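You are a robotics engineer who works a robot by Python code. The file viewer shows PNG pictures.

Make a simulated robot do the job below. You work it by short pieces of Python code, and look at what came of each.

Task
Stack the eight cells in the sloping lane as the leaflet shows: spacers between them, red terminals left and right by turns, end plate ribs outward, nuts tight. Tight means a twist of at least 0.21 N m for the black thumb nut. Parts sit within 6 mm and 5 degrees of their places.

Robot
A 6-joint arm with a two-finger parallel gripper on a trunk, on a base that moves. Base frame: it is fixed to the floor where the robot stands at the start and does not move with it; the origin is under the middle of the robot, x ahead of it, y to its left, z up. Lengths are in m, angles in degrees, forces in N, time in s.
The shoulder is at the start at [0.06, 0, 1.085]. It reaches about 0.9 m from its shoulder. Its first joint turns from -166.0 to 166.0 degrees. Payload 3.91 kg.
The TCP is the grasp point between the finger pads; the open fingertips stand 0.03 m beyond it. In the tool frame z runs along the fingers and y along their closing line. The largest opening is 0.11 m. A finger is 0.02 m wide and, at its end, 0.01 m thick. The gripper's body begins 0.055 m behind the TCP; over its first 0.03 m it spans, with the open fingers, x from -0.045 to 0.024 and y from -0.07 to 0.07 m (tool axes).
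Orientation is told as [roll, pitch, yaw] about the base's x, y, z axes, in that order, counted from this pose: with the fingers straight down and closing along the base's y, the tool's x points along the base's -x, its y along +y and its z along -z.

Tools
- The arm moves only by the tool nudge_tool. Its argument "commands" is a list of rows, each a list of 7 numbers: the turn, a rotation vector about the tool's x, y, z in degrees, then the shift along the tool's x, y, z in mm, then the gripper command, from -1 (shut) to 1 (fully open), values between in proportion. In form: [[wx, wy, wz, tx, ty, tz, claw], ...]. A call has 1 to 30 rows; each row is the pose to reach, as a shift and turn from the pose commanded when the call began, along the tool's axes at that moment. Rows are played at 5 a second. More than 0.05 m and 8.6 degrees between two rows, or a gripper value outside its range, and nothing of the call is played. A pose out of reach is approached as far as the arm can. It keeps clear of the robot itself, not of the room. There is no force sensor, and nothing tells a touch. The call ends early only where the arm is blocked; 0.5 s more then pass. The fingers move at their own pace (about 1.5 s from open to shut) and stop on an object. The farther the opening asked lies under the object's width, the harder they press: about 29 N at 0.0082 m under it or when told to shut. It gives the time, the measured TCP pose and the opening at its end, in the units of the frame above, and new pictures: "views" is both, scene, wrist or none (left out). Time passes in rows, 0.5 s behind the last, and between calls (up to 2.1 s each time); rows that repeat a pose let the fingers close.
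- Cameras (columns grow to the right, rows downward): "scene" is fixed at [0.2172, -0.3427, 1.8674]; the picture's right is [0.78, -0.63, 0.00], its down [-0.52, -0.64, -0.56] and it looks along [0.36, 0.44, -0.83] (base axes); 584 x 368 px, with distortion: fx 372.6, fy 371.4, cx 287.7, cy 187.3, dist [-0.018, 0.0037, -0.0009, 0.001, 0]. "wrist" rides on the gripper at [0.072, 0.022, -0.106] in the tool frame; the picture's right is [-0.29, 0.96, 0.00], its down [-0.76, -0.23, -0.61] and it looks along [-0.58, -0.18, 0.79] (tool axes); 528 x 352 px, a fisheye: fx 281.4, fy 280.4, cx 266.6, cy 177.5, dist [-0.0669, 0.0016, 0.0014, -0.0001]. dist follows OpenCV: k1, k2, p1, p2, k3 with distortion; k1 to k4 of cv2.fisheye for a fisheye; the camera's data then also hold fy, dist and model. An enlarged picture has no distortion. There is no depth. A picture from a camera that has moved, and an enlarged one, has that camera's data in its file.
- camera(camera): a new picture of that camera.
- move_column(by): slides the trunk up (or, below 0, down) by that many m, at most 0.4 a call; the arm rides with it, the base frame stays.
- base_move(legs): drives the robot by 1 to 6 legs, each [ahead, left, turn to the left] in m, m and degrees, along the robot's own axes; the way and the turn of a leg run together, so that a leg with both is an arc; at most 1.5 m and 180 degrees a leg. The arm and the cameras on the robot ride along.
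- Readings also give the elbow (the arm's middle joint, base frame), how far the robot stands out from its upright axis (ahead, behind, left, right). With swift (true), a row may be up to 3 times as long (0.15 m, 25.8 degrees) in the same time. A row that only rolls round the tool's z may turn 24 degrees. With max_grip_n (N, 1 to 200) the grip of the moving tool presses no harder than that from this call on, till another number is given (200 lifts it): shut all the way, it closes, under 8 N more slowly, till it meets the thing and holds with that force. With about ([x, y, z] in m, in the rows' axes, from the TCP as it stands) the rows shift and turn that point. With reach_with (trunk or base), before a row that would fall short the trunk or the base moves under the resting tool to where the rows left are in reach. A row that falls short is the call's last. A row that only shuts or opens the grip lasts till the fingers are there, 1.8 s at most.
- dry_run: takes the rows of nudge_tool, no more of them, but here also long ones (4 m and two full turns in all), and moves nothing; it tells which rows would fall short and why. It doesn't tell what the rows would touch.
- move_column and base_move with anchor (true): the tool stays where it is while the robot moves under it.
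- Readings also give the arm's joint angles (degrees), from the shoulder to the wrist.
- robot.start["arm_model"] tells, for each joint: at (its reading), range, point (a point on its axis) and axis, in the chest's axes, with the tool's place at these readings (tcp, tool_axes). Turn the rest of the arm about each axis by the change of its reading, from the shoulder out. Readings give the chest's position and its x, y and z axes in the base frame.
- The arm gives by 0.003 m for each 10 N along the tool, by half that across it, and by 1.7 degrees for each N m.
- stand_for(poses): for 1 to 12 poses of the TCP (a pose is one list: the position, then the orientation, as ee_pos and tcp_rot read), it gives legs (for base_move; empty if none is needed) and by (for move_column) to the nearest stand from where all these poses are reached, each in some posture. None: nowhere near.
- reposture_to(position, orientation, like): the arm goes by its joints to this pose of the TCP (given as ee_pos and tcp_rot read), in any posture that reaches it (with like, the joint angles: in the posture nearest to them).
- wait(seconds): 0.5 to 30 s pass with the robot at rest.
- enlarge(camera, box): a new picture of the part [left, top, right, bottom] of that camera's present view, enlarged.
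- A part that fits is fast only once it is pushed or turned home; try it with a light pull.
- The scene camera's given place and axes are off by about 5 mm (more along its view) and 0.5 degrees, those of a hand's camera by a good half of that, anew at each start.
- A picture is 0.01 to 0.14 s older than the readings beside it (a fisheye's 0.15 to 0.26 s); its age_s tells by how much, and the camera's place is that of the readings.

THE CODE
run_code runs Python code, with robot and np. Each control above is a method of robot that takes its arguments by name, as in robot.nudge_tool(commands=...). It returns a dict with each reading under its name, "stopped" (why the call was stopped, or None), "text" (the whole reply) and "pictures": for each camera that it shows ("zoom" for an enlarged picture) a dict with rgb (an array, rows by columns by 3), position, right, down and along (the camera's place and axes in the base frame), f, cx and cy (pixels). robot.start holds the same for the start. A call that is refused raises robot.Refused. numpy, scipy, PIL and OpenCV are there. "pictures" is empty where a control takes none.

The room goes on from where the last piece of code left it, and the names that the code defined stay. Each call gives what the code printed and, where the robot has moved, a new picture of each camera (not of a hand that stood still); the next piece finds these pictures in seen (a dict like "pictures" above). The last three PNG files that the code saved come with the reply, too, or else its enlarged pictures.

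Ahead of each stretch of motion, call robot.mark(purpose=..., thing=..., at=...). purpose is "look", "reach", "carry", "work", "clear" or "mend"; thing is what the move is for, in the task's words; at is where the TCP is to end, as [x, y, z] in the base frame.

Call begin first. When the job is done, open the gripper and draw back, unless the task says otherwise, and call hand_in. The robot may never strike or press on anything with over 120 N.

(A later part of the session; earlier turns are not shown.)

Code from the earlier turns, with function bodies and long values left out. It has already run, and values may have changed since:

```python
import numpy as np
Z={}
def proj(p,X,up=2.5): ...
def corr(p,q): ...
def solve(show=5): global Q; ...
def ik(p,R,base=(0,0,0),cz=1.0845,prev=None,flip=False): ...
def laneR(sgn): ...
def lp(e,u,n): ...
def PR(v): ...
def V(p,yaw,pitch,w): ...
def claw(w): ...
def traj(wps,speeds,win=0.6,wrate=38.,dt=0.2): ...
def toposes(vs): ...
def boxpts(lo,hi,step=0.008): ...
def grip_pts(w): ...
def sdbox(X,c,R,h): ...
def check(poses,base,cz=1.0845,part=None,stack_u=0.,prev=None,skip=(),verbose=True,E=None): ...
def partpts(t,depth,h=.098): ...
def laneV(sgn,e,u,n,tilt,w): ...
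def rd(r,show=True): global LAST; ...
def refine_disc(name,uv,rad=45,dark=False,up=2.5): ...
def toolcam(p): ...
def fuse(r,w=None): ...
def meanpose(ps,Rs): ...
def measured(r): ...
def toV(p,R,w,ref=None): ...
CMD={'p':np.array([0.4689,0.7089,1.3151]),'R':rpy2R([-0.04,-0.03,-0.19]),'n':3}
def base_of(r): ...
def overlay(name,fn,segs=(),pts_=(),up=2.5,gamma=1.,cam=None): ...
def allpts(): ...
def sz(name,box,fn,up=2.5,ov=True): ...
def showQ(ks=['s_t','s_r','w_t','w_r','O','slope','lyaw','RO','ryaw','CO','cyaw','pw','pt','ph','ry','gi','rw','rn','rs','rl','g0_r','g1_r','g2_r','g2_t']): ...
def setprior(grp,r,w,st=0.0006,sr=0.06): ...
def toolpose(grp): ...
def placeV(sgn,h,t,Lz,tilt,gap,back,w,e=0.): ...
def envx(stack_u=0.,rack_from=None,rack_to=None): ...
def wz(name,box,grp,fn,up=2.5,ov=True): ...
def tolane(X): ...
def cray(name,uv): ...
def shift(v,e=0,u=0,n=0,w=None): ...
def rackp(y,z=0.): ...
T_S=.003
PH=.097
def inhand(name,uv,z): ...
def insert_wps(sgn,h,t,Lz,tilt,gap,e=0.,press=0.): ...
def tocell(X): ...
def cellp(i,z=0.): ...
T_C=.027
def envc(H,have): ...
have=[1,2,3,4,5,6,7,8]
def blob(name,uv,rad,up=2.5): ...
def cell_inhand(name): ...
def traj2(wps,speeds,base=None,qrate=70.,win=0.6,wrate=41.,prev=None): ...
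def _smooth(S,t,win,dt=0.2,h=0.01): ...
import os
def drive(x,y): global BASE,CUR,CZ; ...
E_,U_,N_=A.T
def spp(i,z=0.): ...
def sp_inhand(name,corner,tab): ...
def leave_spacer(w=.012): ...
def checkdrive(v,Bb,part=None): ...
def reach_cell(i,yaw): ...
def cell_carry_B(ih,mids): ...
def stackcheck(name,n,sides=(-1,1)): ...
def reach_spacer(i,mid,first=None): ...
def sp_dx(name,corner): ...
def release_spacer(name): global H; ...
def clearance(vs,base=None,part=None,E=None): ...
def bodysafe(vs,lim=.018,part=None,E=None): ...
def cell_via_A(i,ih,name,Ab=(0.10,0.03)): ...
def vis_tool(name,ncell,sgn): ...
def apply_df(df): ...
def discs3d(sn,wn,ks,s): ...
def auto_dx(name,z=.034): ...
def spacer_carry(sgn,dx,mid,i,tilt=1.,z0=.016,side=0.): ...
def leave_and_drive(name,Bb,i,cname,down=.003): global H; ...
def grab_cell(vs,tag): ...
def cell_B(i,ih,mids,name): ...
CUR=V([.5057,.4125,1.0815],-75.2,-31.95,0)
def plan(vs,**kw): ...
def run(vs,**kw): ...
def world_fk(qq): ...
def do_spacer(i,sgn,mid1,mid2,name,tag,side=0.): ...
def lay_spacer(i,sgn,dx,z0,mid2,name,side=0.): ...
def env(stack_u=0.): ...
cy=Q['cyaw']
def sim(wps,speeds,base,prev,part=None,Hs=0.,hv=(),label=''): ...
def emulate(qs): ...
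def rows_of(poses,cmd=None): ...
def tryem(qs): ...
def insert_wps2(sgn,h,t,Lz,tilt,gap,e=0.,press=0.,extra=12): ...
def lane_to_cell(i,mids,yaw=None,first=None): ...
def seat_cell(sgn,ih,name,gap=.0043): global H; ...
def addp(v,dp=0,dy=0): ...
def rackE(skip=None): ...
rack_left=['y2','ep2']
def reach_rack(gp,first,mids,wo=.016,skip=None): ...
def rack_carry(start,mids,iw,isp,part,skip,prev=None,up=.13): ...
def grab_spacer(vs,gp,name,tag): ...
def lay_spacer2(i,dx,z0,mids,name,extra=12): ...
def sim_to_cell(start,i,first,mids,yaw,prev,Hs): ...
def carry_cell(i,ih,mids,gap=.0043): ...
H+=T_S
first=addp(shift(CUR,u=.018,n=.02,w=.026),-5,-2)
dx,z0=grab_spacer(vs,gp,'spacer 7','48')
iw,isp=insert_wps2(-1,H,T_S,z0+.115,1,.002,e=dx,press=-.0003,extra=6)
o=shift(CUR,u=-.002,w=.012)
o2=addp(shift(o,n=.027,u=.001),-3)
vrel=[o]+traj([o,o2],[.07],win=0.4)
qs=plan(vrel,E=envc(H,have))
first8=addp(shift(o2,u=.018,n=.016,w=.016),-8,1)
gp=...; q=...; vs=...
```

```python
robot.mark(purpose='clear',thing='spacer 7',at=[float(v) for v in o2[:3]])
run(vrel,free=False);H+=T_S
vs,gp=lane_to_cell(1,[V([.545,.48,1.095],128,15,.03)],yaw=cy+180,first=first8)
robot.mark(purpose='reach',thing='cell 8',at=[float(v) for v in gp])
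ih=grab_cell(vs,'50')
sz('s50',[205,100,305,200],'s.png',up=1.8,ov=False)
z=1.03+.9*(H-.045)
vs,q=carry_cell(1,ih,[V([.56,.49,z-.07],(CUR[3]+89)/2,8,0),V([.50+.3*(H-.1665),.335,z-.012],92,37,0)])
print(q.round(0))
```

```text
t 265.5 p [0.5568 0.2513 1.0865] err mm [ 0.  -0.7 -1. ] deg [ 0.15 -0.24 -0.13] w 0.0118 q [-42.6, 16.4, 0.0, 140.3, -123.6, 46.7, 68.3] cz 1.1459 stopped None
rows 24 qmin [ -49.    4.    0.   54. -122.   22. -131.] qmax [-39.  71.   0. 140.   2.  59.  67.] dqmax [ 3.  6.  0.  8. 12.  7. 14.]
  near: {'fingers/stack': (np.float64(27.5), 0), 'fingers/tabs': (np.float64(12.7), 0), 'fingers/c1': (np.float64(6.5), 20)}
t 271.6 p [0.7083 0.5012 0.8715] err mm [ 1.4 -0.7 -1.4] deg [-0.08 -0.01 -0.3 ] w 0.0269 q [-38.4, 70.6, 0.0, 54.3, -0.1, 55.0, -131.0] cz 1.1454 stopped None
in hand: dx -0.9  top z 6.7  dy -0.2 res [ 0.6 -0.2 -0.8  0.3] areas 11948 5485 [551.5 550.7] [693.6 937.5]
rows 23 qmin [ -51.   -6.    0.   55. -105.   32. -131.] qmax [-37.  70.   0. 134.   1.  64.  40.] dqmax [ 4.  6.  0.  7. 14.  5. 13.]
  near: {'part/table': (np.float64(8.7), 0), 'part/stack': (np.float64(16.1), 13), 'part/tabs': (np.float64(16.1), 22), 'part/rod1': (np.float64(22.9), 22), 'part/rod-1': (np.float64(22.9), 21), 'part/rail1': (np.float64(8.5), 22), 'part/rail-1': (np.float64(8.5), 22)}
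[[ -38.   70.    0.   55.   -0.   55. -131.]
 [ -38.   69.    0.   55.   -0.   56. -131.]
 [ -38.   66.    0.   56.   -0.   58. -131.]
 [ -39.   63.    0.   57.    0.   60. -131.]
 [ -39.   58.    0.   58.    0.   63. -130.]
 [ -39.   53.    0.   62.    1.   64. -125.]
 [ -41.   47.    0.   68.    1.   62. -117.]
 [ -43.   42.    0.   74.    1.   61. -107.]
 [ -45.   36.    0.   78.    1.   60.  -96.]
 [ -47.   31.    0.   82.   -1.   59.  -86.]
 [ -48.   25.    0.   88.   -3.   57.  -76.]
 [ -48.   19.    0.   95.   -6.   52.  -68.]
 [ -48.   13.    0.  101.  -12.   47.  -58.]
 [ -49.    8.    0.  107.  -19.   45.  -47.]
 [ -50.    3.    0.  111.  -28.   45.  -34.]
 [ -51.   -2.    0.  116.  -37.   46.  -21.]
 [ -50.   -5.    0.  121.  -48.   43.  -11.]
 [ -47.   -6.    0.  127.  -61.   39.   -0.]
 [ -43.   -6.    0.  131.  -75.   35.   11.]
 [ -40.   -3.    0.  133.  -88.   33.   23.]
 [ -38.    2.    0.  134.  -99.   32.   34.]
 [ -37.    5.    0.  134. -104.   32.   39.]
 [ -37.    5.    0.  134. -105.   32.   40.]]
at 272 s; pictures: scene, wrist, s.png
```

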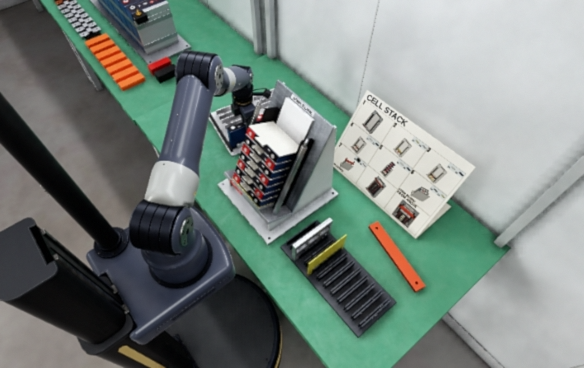

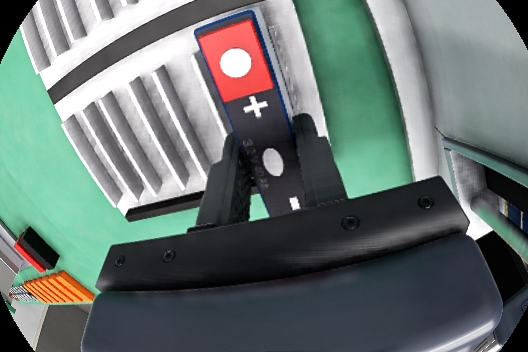

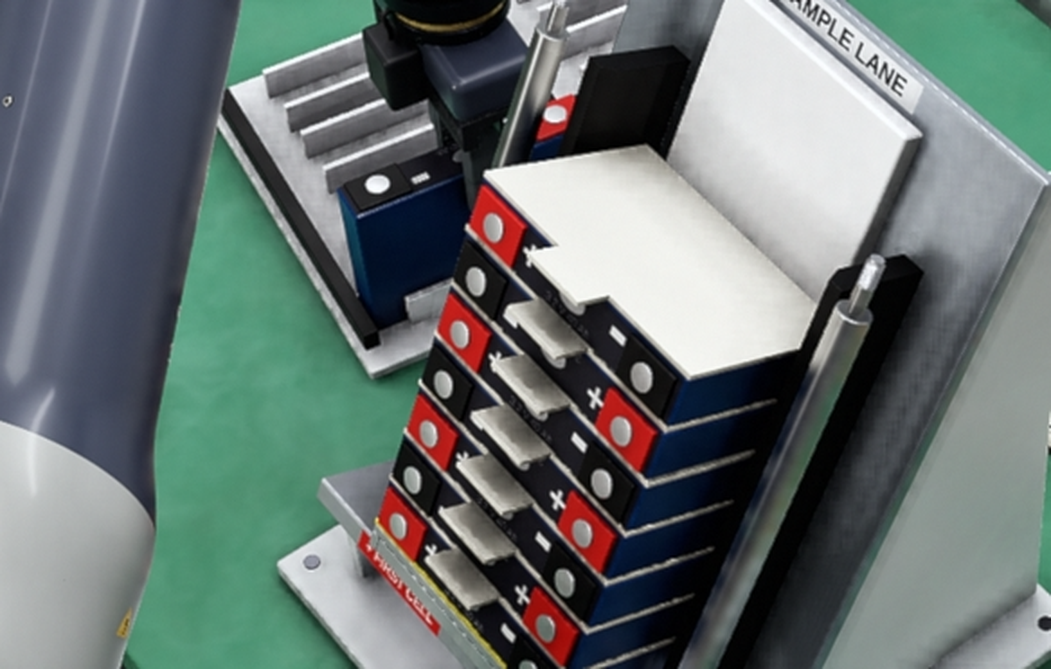

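```python
vs,q=carry_cell(1,ih,[V([.555,.495,z-.05],(CUR[3]+89)/2,8,0),V([.50+.3*(H-.1665),.335,z-.005],92,37,0)])
m=clearance(vs[:19],part=partpts(T_C,.03-ih[1],.098),E=envc(H,[]));near={k:round(1000*d) for k,d in m.items() if d<.035 and k[1]!='table'};print(near)
assert all(d>=22 for d in near.values())
have.remove(1)
iw,_=insert_wps(-1,H,T_C,ih[1]+.097,9,.0043,e=ih[0])
robot.mark(purpose='carry',thing='cell 8',at=[float(v) for v in iw[3][:3]])
r=run(vs,sag=.001)
wz('w51_a',[130,0,400,230],'g51','w.png',up=1.8,ov=False)
ih2=cell_inhand('w51_a');df=vis_tool('w51_a',7,-1)
```

```text
rows 23 qmin [ -52.   -7.    0.   55. -105.   32. -131.] qmax [-37.  70.   0. 134.   1.  64.  40.] dqmax [ 4.  6.  0.  7. 14.  5. 12.]
  near: {'part/table': (np.float64(8.7), 0), 'part/stack': (np.float64(16.1), 22), 'part/tabs': (np.float64(16.1), 22), 'part/rod1': (np.float64(22.9), 22), 'part/rod-1': (np.float64(22.9), 21), 'part/rail1': (np.float64(8.5), 22), 'part/rail-1': (np.float64(8.5), 22)}
{('part', 'stack'): 23, ('part', 'tabs'): 27}
t 276.5 p [0.5773 0.2511 1.1248] err mm [-0.4 -0.1 -1.7] deg [-0.17  0.71 -0.22] w 0.0269 q [-36.6, 5.2, 0.0, 133.3, -103.4, 31.5, 38.9] cz 1.1453 stopped None
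in hand: dx -0.8  top z 7.0  dy -0.3 res [ 0.6 -0.2 -0.8  0.3] areas 12062 5613 [550.1 549.2] [692.3 935.9]
   6 -0.054 [ 6.4 -3.8] 0.92 True
   6 0 [-7.4 -3.5] 1.48 False
   6 0.054 [ 3.9 -8.7] 0.96 True
   7 -0.054 [ 9.  -5.1] 0.92 True
   7 0 [ 7.  -8.7] 0.94 True
   7 0.054 [ 5.3 -9.3] 0.95 True
true [ -1.1 272.8 156.3] cmd [ -1.  272.  154.6] diff [-0.1  0.8  1.7] res [-0.  -0.6  0.5  0.6 -0.4 -0.1  0.1  0.9 -0.   1.1  3. ]
at 277 s; pictures: scene, wrist, w.png
```

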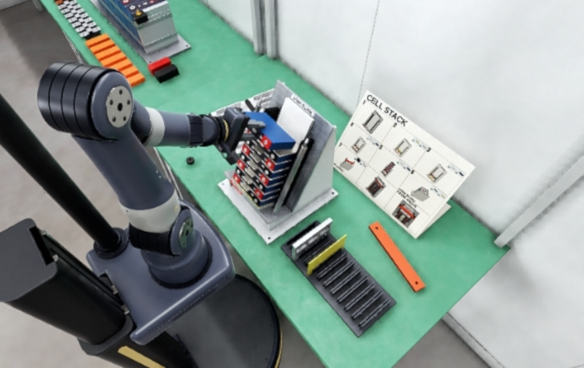

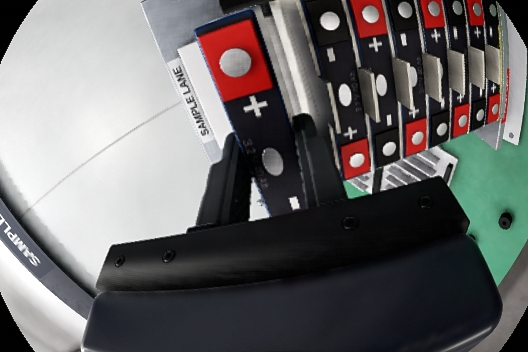

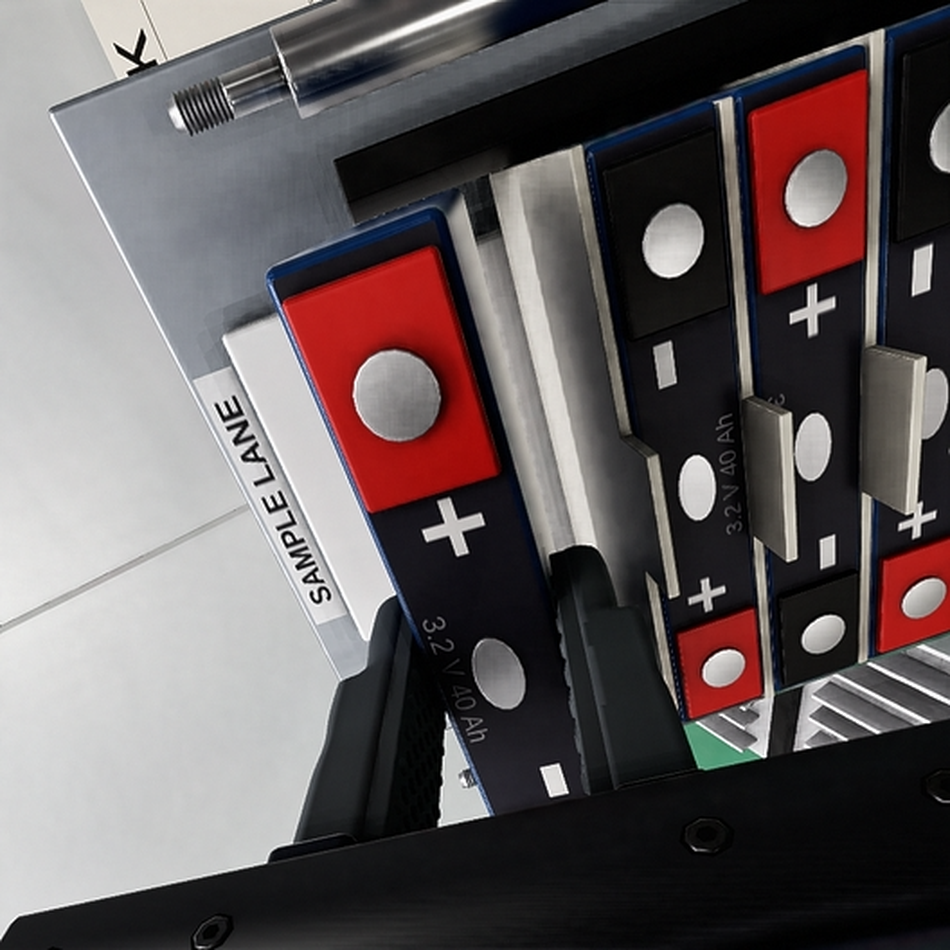

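```python
apply_df(df-np.array([0,.7,0]));CMD['p']=CMD['p']+N_*.0008
seat_cell(-1,(ih+ih2)/2,'cell 8')
wz('w52_a',[130,0,400,230],'g52','w.png',up=1.8,ov=False);sz('s52',[205,95,305,195],'s.png',ov=False);stackcheck('s52',8,sides=(-1,));print(H)
```

```text
t 278.0 p [0.6167 0.2499 1.0936] err mm [-1.5 -0.8 -1.4] deg [-0.01  0.05 -0.09] w 0.0269 q [-30.7, 16.4, 0.0, 130.1, -123.6, 31.7, 56.7] cz 1.1453 stopped None
lane err [-0.8 -1.9  0.8]
t 281.4 p [0.5859 0.2503 1.1085] err mm [ 0.3 -0.9 -1.6] deg [-0.07 -0.01 -0.14] w 0.0318 q [-35.2, 10.1, 0.0, 133.5, -113.9, 32.7, 49.6] cz 1.1453 stopped None
0 -1 index -1 is out of bounds for axis 0 with size 0
cell 2 side -1 u 62.4 n 104.3 area 693
cell 3 side -1 u 89.3 n 102.5 area 854
cell 4 side -1 u 119.7 n 103.3 area 842
cell 5 side -1 u 149.0 n 102.8 area 902
cell 6 side -1 u 179.2 n 103.3 area 926
cell 7 side -1 u 208.9 n 103.2 area 1005
cell 8 side -1 u 238.1 n 102.3 area 1064
0.2535
at 281 s; pictures: scene, wrist, w.png, s.png
```

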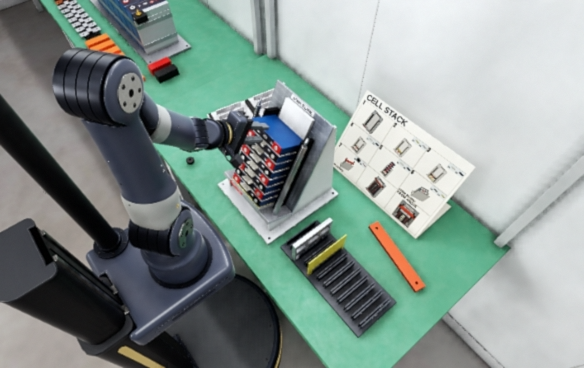

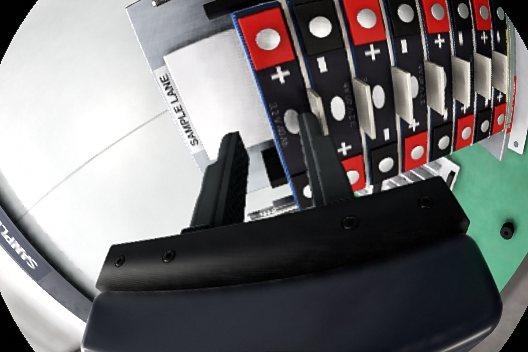

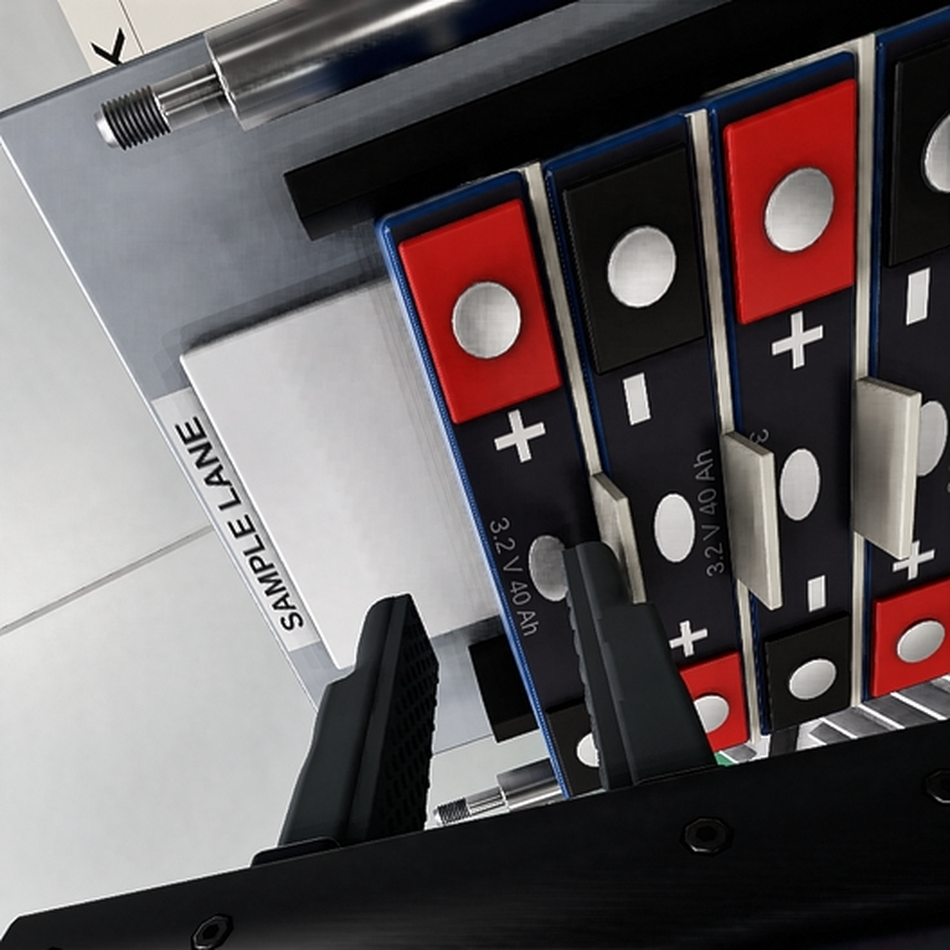

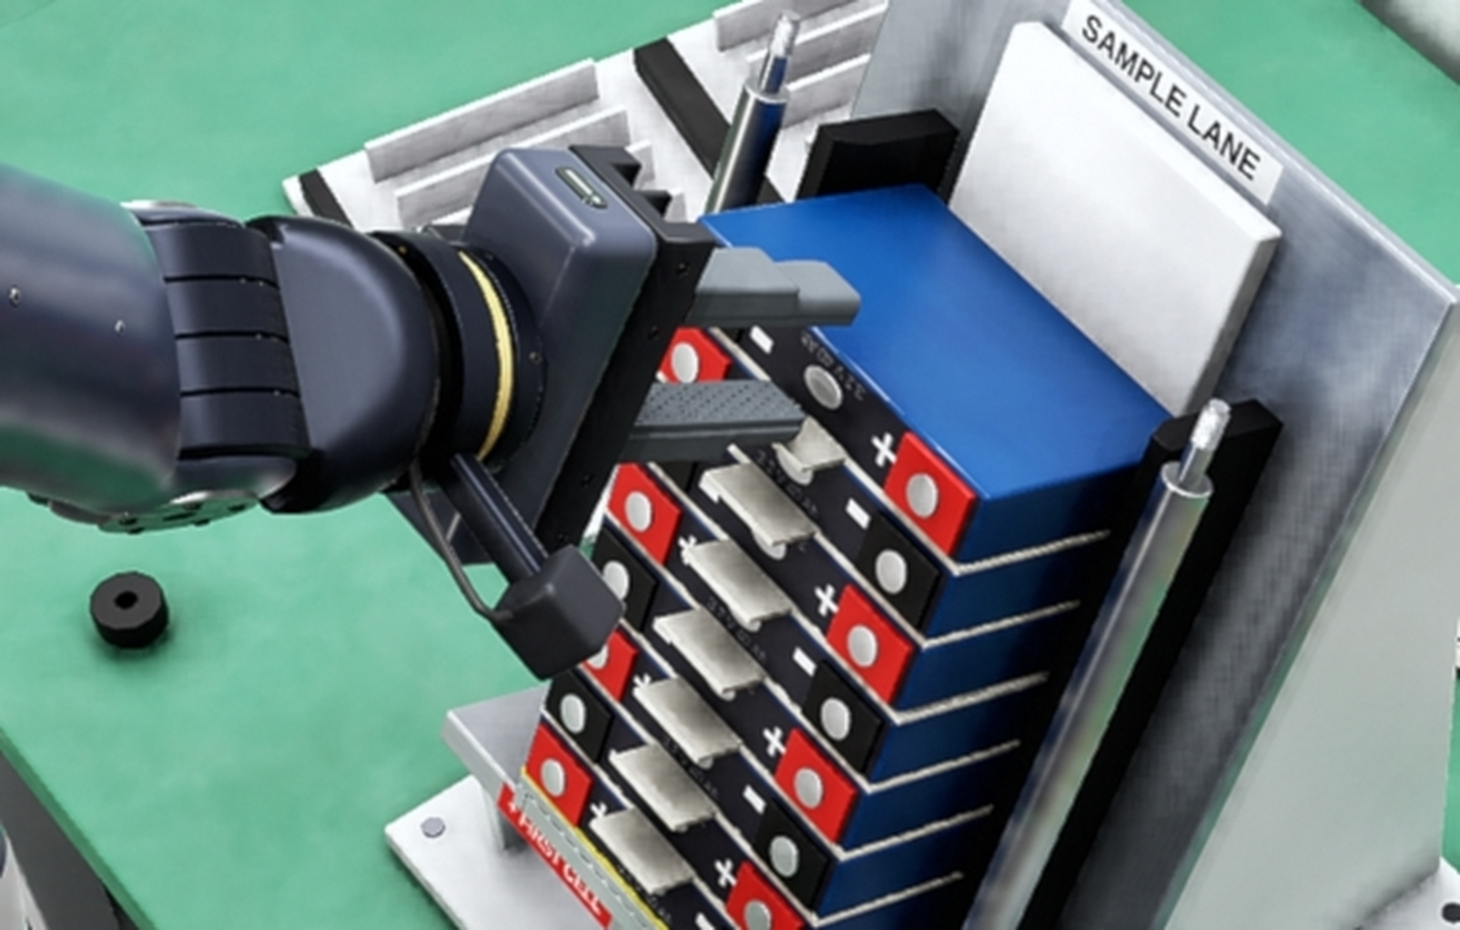

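```python
wz('w52_pinR',[135,0,205,35],'g52','p1.png',up=2,ov=False)
wz('w52_pinL',[240,195,300,235],'g52','p2.png',up=2,ov=False)
df=vis_tool('w52_a',8,-1)
print({k:(np.round(v,4) if not isinstance(v,float) else round(v,4)) for k,v in Q.items() if not k.startswith('g')})
```

```text
7 -0.054 [ 1.1 -4.7] 0.95 True
   7 0 [ 1.  -5.5] 0.96 True
   7 0.054 [ 8.7 -8.3] 0.65 False
   8 -0.054 [ -0.1 -10.3] 0.96 True
   8 0 [-1.  -5.5] 0.99 True
   8 0.054 [-9.8 -1.6] 0.74 False
true [ -0.9 259.7 140.2] cmd [ -1.2 260.1 140.3] diff [ 0.3 -0.4 -0.1] res [-0.5 -2.8  0.5  2.9  0.4  0.2  0.6]
{'s_t': array([-0.0037, -0.002 ,  0.0025]), 's_r': array([-0.3531,  0.0266,  0.1926]), 'w_t': array([-0.0029, -0.0003, -0.0036]), 'w_r': array([ 0.135 , -0.0451, -0.1207]), 'O': array([0.6068, 0.2517, 0.8146]), 'slope': np.float64(24.2511), 'lyaw': np.float64(-0.7843), 'fw': np.float64(0.1241), 'fn': np.float64(0.0924), 'ww': np.float64(0.0598), 'wl': np.float64(0.3182), 'bn': np.float64(-0.01), 'bl': np.float64(0.3389), 'rw': np.float64(0.1049), 'rn': np.float64(0.0512), 'rl': np.float64(0.2979), 'rs': np.float64(0.2711), 'RO': array([0.5975, 0.0518, 0.8647]), 'ryaw': np.float64(-0.808), 'pw': np.float64(0.0736), 'pt': np.float64(0.0134), 'ph': np.float64(0.0965), 'tabw': np.float64(0.0179), 'tabh': np.float64(0.0182), 'ry': array([-0.0418, -0.0799, -0.1098, -0.1396]), 'rp': np.float64(0.03), 'CO': array([0.7375, 0.6731, 0.8689]), 'cyaw': np.float64(-10.1306), 'cp': np.float64(0.058), 'cq': np.float64(0.1698), 'ct': np.float64(0.054), 'nutz': np.float64(0.7787), 'barz': np.float64(0.774), 'nut1': array([0.4771, 0.5558]), 'nut2': array([0.5401, 0.6608]), 'barh1': array([ 0.8044, -0.0799]), 'barh2': array([ 0.76 , -0.285]), 'screwFR': array([0.5082, 0.116 , 0.773 ]), 'screwFL': array([0.512 ,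 0.3898, 0.773 ]), 'fx': np.float64(0.0098), 'fd': np.float64(0.0005), 'fz': np.float64(0.0295), 'labL': array([0.522 , 0.3375, 0.8517]), 'labR': array([0.5207, 0.2681, 0.8519])}
at 281 s; pictures: p1.png, p2.png
```

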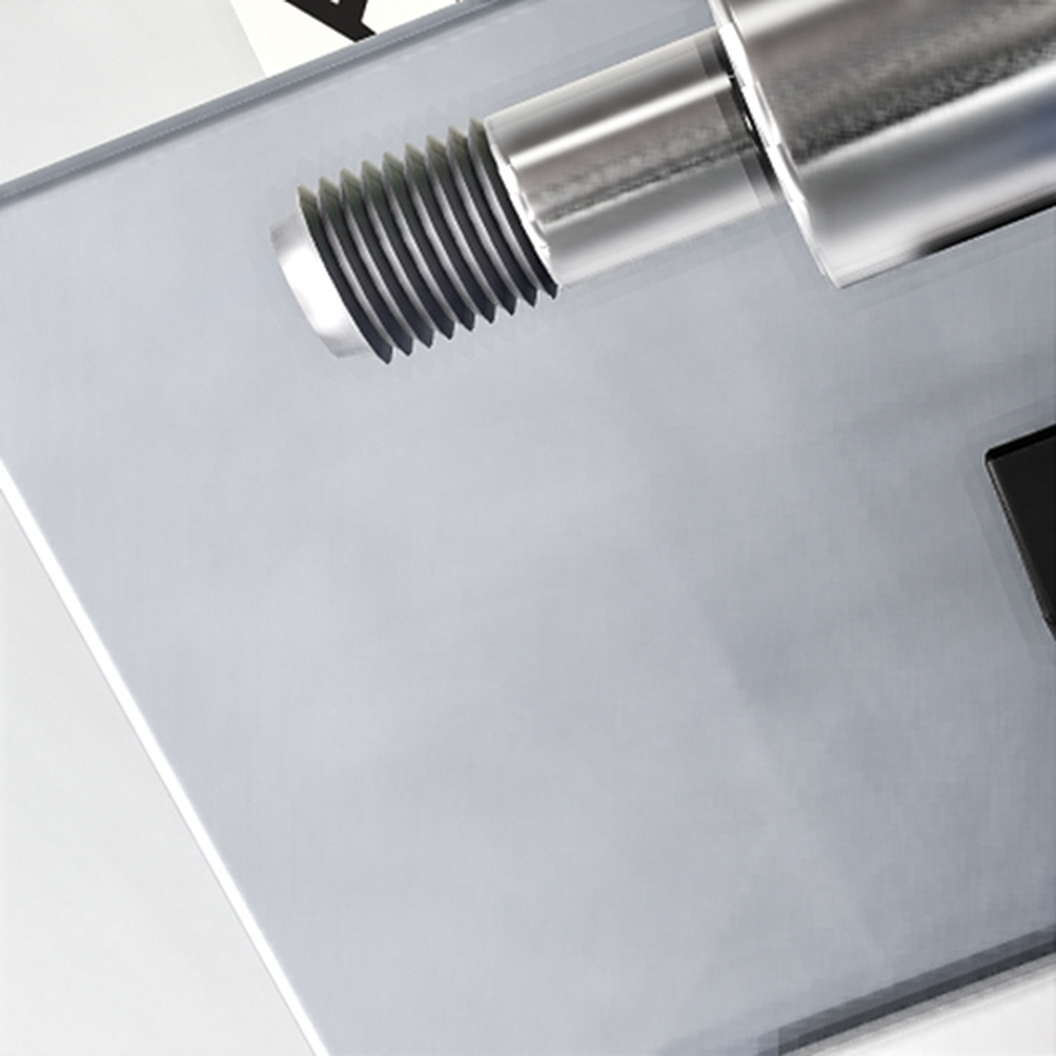

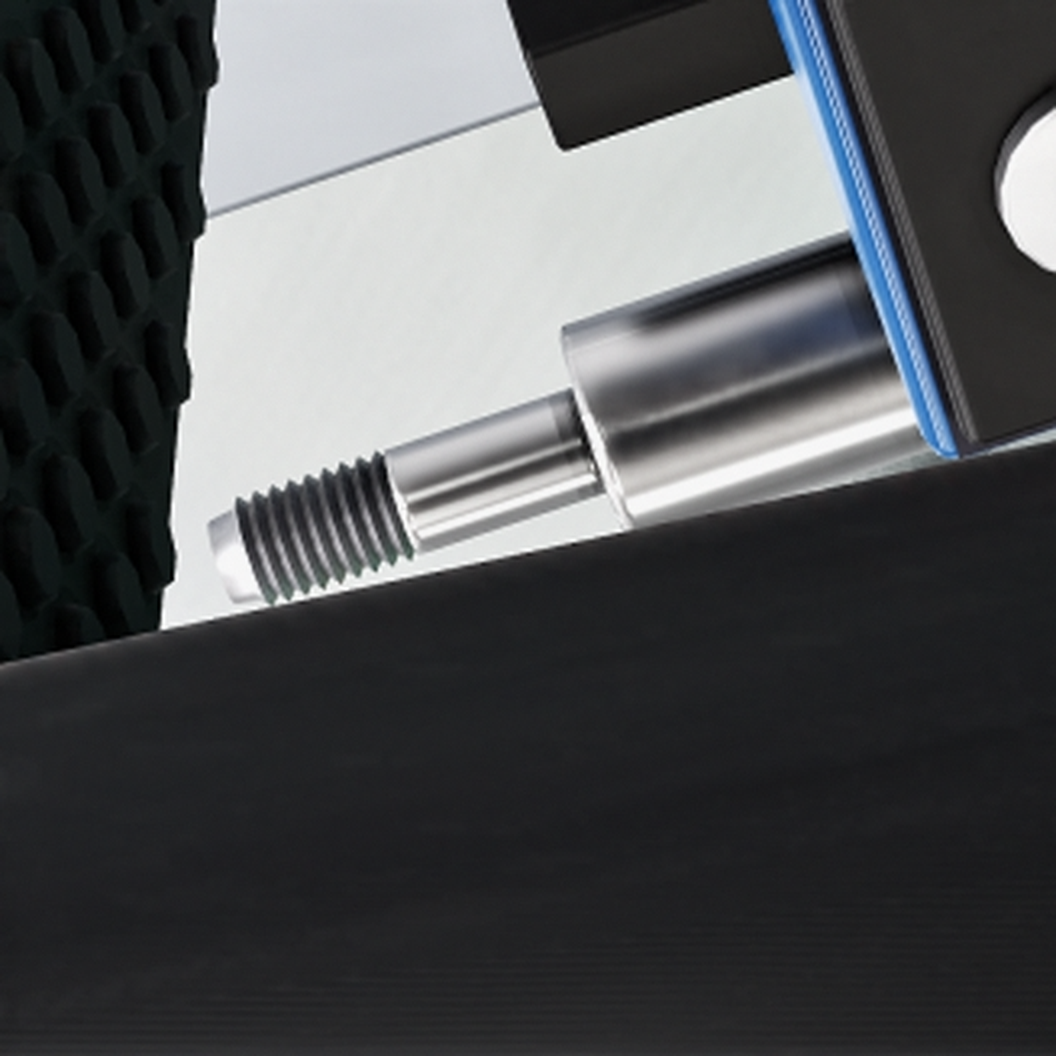

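```python
H=0.2527
gp=rackp(Q['ry'][2],.015)
first=addp(shift(CUR,u=.014,n=.022,w=.026),-5,-2)
vs,qs=reach_rack(gp,first,[V([.545,.075,1.12],50,22,.02)],skip='y2')
robot.mark(purpose='reach',thing='second yellow sheet',at=[float(v) for v in gp])
r=run(vs,free=False);assert .001<r['width']<.0035
wz('w53',[170,0,340,230],'g53','w.png',up=1.8,ov=False);dx=auto_dx('w53',.015);print(dx)
iw,isp=insert_wps2(-1,H,T_S,.112,8,.003,e=dx,press=-.0005,extra=3)
part=partpts(T_S,.015,PH)
v2,q2,E=rack_carry(CUR,[V([.52,.075,1.185],50,28,0)],iw,isp,part,'y2')
```

```text
rows 21 qmin [ -37.   -2.    0.  100. -112.   28.  -36.] qmax [ 28.  52.   0. 133.   0.  42.  48.] dqmax [ 8.  6.  0.  3. 14.  3. 13.]
  near: {'fingers/stack': (np.float64(13.3), 0), 'fingers/tabs': (np.float64(-1.7), 0)}
t 286.8 p [ 0.5958 -0.0586  0.8785] err mm [-0.1 -0.6 -1.3] deg [ 0.02  0.12 -0.23] w 0.0022 q [28.4, 51.9, 0.0, 99.9, 0.0, 28.3, -27.3] cz 1.1454 stopped None
edge ends at 74.1 levels 214.0 118.0
0.00030000000000034166
rows 26 qmin [ -39.  -14.    0.  100. -119.   28.  -36.] qmax [ 30.  51.   0. 131.   0.  52.  52.] dqmax [ 8.  7.  0.  3. 12.  5. 13.]
  near: {'part/table': (np.float64(8.4), 0), 'part/stack': (np.float64(3.0), 25), 'part/tabs': (np.float64(3.0), 25), 'part/rod1': (np.float64(22.6), 23), 'part/rod-1': (np.float64(23.2), 21), 'part/rail1': (np.float64(1.7), 23), 'part/rail-1': (np.float64(2.3), 21), 'fingers/stack': (np.float64(6.0), 25), 'fingers/tabs': (np.float64(5.8), 25), 'part/floor': (np.float64(0.5), 25), 'part/back': (np.float64(10.5), 25), 'part/gusset': (np.float64(20.5), 25)}
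at 287 s; pictures: scene, wrist, w.png
```

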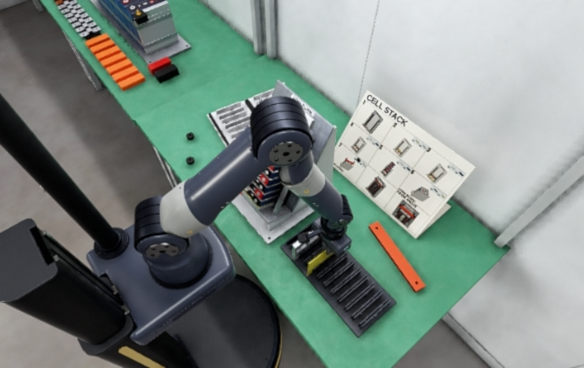

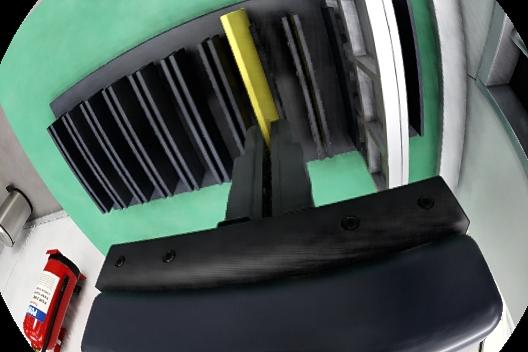

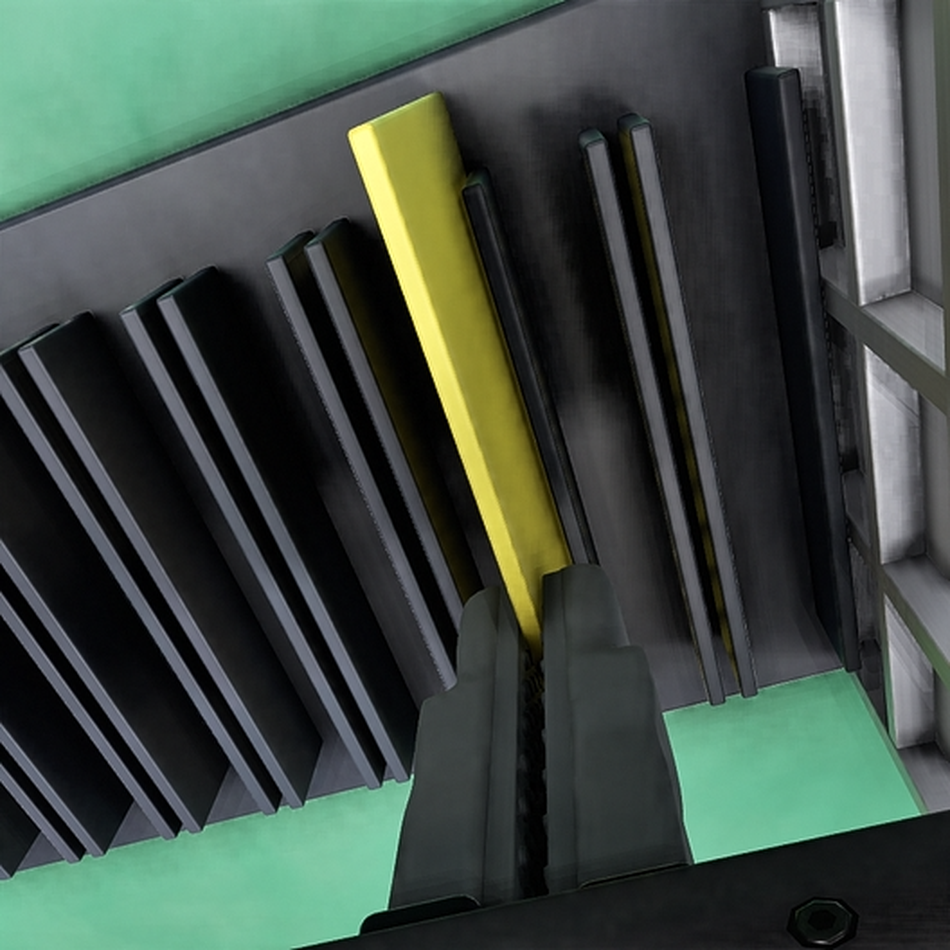

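```python
iw,isp=insert_wps2(-1,H,T_S,.1113,8,.003,e=dx,press=-.0003,extra=3)
v2,q2,E=rack_carry(CUR,[V([.52,.075,1.185],50,28,0)],iw,isp,part,'y2')
plan(v2,part=part,E=E,verbose=False);bodysafe(v2,part=part,E=E);rack_left.remove('y2')
robot.mark(purpose='carry',thing='second yellow sheet',at=[float(v) for v in v2[-1][:3]])
r=run(v2,free=False);print('lane err',(tolane(measured(r)[0])-tolane(CUR[:3])).round(1))
wz('w54_a',[130,0,400,230],'g54','w.png',up=1.8,ov=False);sz('s54',[205,95,305,195],'s.png',up=1.8,ov=False);df=vis_tool('w54_a',8,-1)
```

```text
rows 26 qmin [ -38.  -14.    0.  100. -120.   28.  -36.] qmax [ 30.  51.   0. 131.   0.  52.  52.] dqmax [ 8.  7.  0.  3. 13.  5. 13.]
  near: {'part/table': (np.float64(8.4), 0), 'part/stack': (np.float64(2.9), 25), 'part/tabs': (np.float64(2.9), 25), 'part/rod1': (np.float64(22.6), 20), 'part/rod-1': (np.float64(23.2), 24), 'part/rail1': (np.float64(1.7), 20), 'part/rail-1': (np.float64(2.3), 25), 'fingers/stack': (np.float64(5.9), 25), 'fingers/tabs': (np.float64(5.7), 25), 'part/floor': (np.float64(-0.4), 25), 'part/back': (np.float64(9.6), 25), 'part/gusset': (np.float64(19.6), 25)}
t 292.2 p [0.6176 0.2527 1.1075] err mm [-0.2  0.8 -1.2] deg [ 0.02  0.35 -0.33] w 0.0022 q [-31.6, 14.0, 0.0, 129.2, -118.3, 31.2, 51.3] cz 1.1452 stopped None
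lane err [ 0.8 -1.2 -0.3]
   7 -0.054 [  7.1 -10.7] 0.91 True
   7 0 [  6.3 -14.3] 0.94 True
   7 0.054 [3.4 8.2] 1.4 False
   8 -0.054 [  9.2 -17.6] 0.9 True
   8 0 [  7.2 -18.5] 0.95 True
   8 0.054 [-10.1   7.2] 1.0 True
true [  2.4 271.4 108.5] cmd [  0.3 272.7 110.7] diff [ 2.1 -1.3 -2.3] res [ 0.3 -3.4 -8.2  6.  12.6 -4.4  0.7 -0.1 -2.9]
at 292 s; pictures: scene, wrist, w.png, s.png
```

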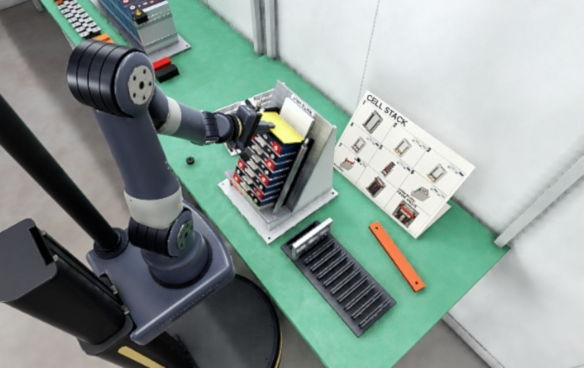

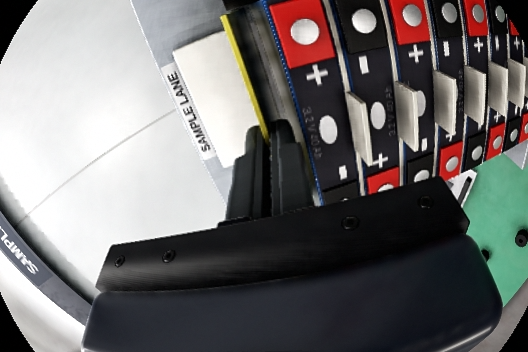

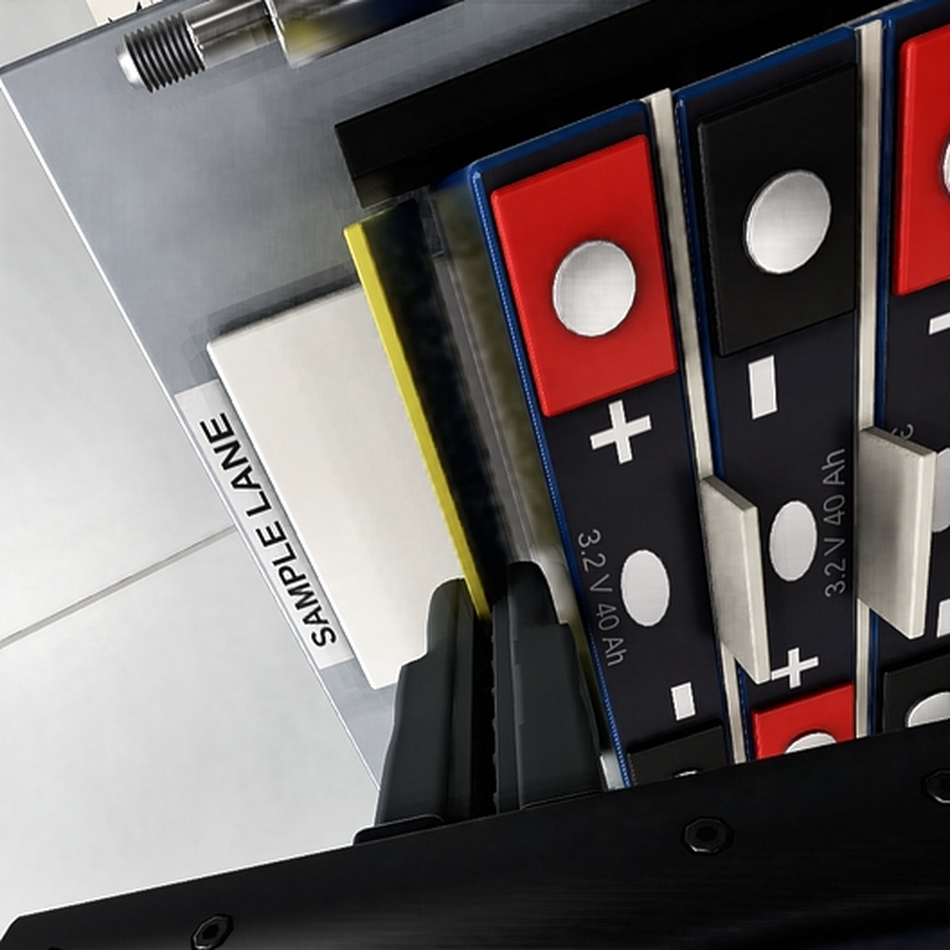

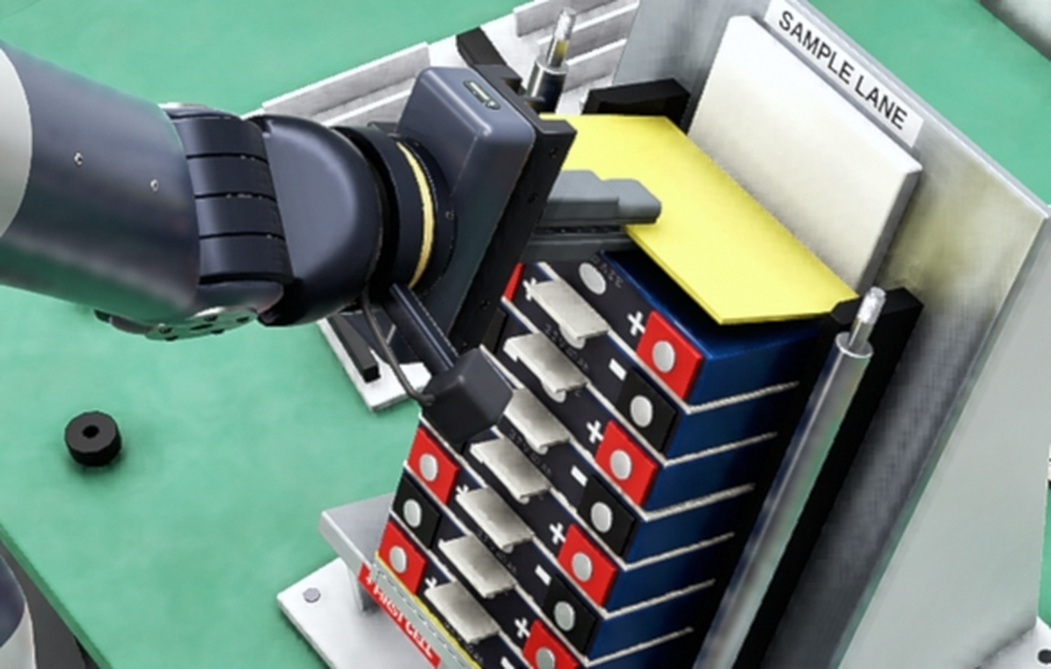

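```python
o=shift(CUR,u=-.0008,w=.008);o2=shift(o,n=.034)
vrel=[o]+traj([o,shift(o,n=.018),o2],[.045,.07],win=0.4)
plan(vrel,E=envc(H,have))
robot.mark(purpose='clear',thing='second yellow sheet',at=[float(v) for v in o2[:3]])
run(vrel);H+=T_S
wz('w55_a',[130,0,400,230],'g55','w.png',up=1.8,ov=False);sz('s55',[205,95,305,195],'s.png',up=1.8,ov=False)
wz('w55_pinR',[135,0,215,35],'g55','t.png',up=2,ov=False);wz('w55_pinL',[240,195,300,235],'g55','t.png',up=2,ov=False);os.remove('t.png')
gp=rackp(Q['ry'][0],.010)
first=addp(shift(CUR,u=.008,n=.022,w=.016),-5,-2)
vs,qs=reach_rack(gp,first,[V([.545,.085,1.12],45,20,.024)],wo=.026,skip='ep2')
```

```text
rows 6 qmin [ -35.    8.    0.  130. -120.   31.   45.] qmax [ -31.   14.    0.  133. -111.   32.   53.] dqmax [2. 2. 0. 1. 4. 0. 3.]
  near: {'fingers/stack': (np.float64(1.1), 2), 'fingers/tabs': (np.float64(0.9), 1)}
t 294.9 p [0.586  0.2528 1.1206] err mm [-0.5  0.5 -1.4] deg [-0.03 -0.1  -0.09] w 0.0085 q [-35.9, 8.2, 0.0, 132.9, -110.7, 32.9, 46.0] cz 1.1452 stopped None
rows 21 qmin [ -37.   -2.    0.  105. -110.   24.  -30.] qmax [ 19.  51.   0. 133.  -0.  45.  45.] dqmax [ 7.  7.  0.  2. 14.  3. 12.]
  near: {'fingers/stack': (np.float64(16.3), 0), 'fingers/tabs': (np.float64(1.7), 0), 'body/rod-1': (np.float64(28.9), 14)}
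at 295 s; pictures: scene, wrist, w.png, s.png
```

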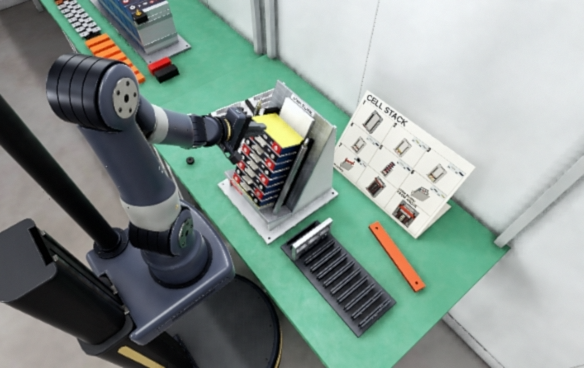

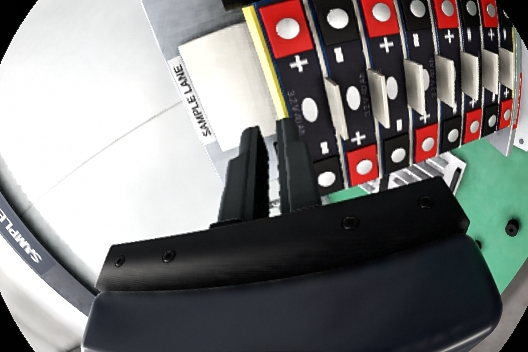

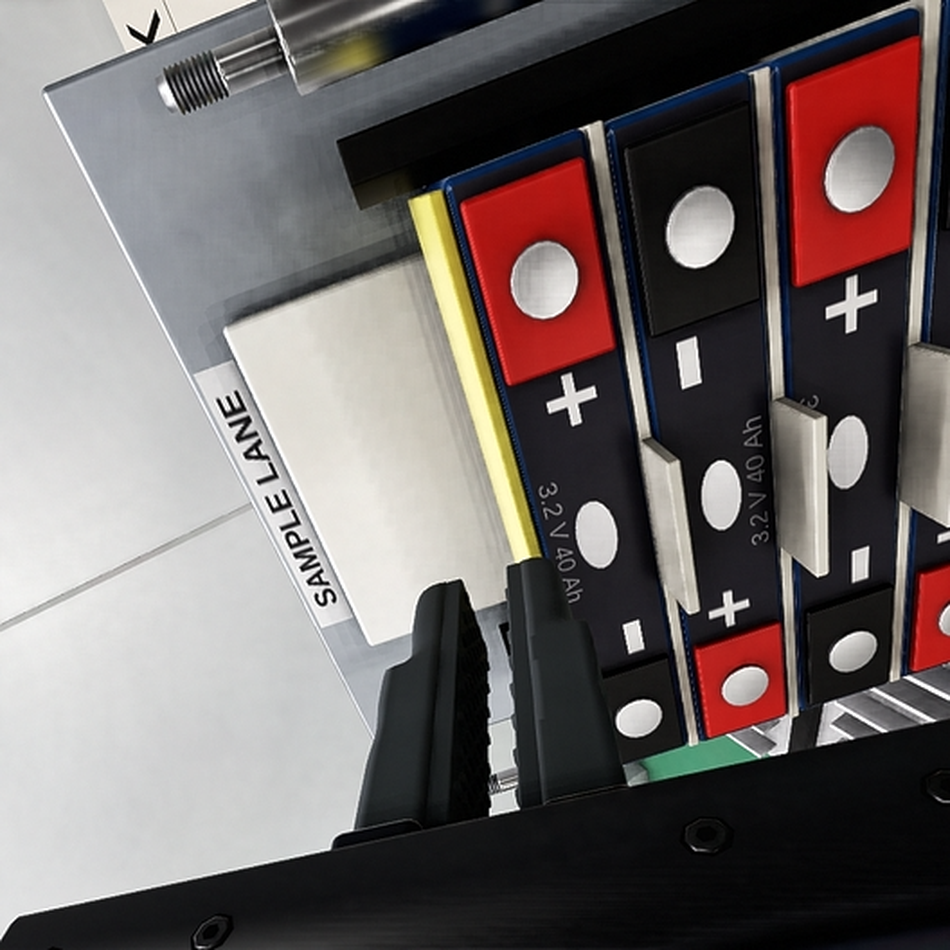

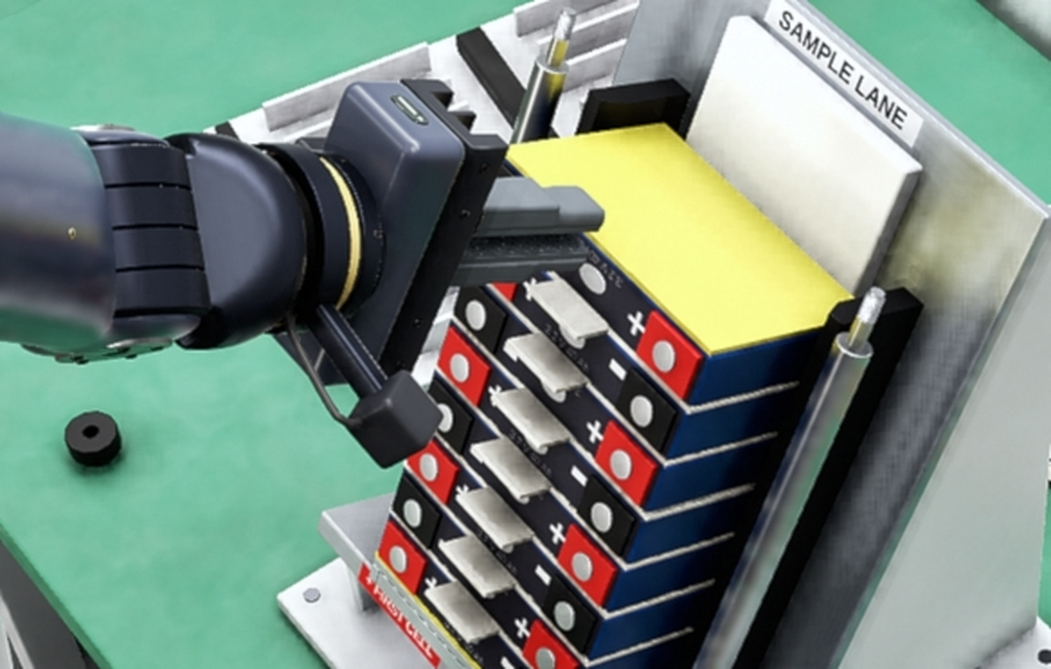

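```python
robot.mark(purpose='reach',thing='second end plate',at=[float(v) for v in gp])
r=run(vs,free=False);assert .011<r['width']<.0145
wz('w56',[170,0,340,230],'g56','w.png',up=2.5,ov=False)
c=corr(toolcam(Z['w56']),Q)
for x in(.072,.074,.076): print(x,proj(c,np.array([[x,-.00675,.010],[x,.00675,.010]])).round(0))
try: dx=auto_dx('w56',.010);print(dx)
except Exception as e: print(e)
```

```text
t 300.4 p [0.5968 0.0108 0.8741] err mm [-0.1  0.8 -0.6] deg [-0.01  0.26 -0.1 ] w 0.0136 q [19.0, 50.8, 0.0, 105.1, -0.1, 24.3, -17.9] cz 1.1455 stopped None
0.072 [[424. 238.]
 [587. 177.]]
0.074 [[413. 208.]
 [578. 146.]]
0.076 [[401. 178.]
 [568. 115.]]
edge ends at 68.4 levels 244.0 109.0
-0.005399999999999822
at 300 s; pictures: scene, wrist, w.png
```

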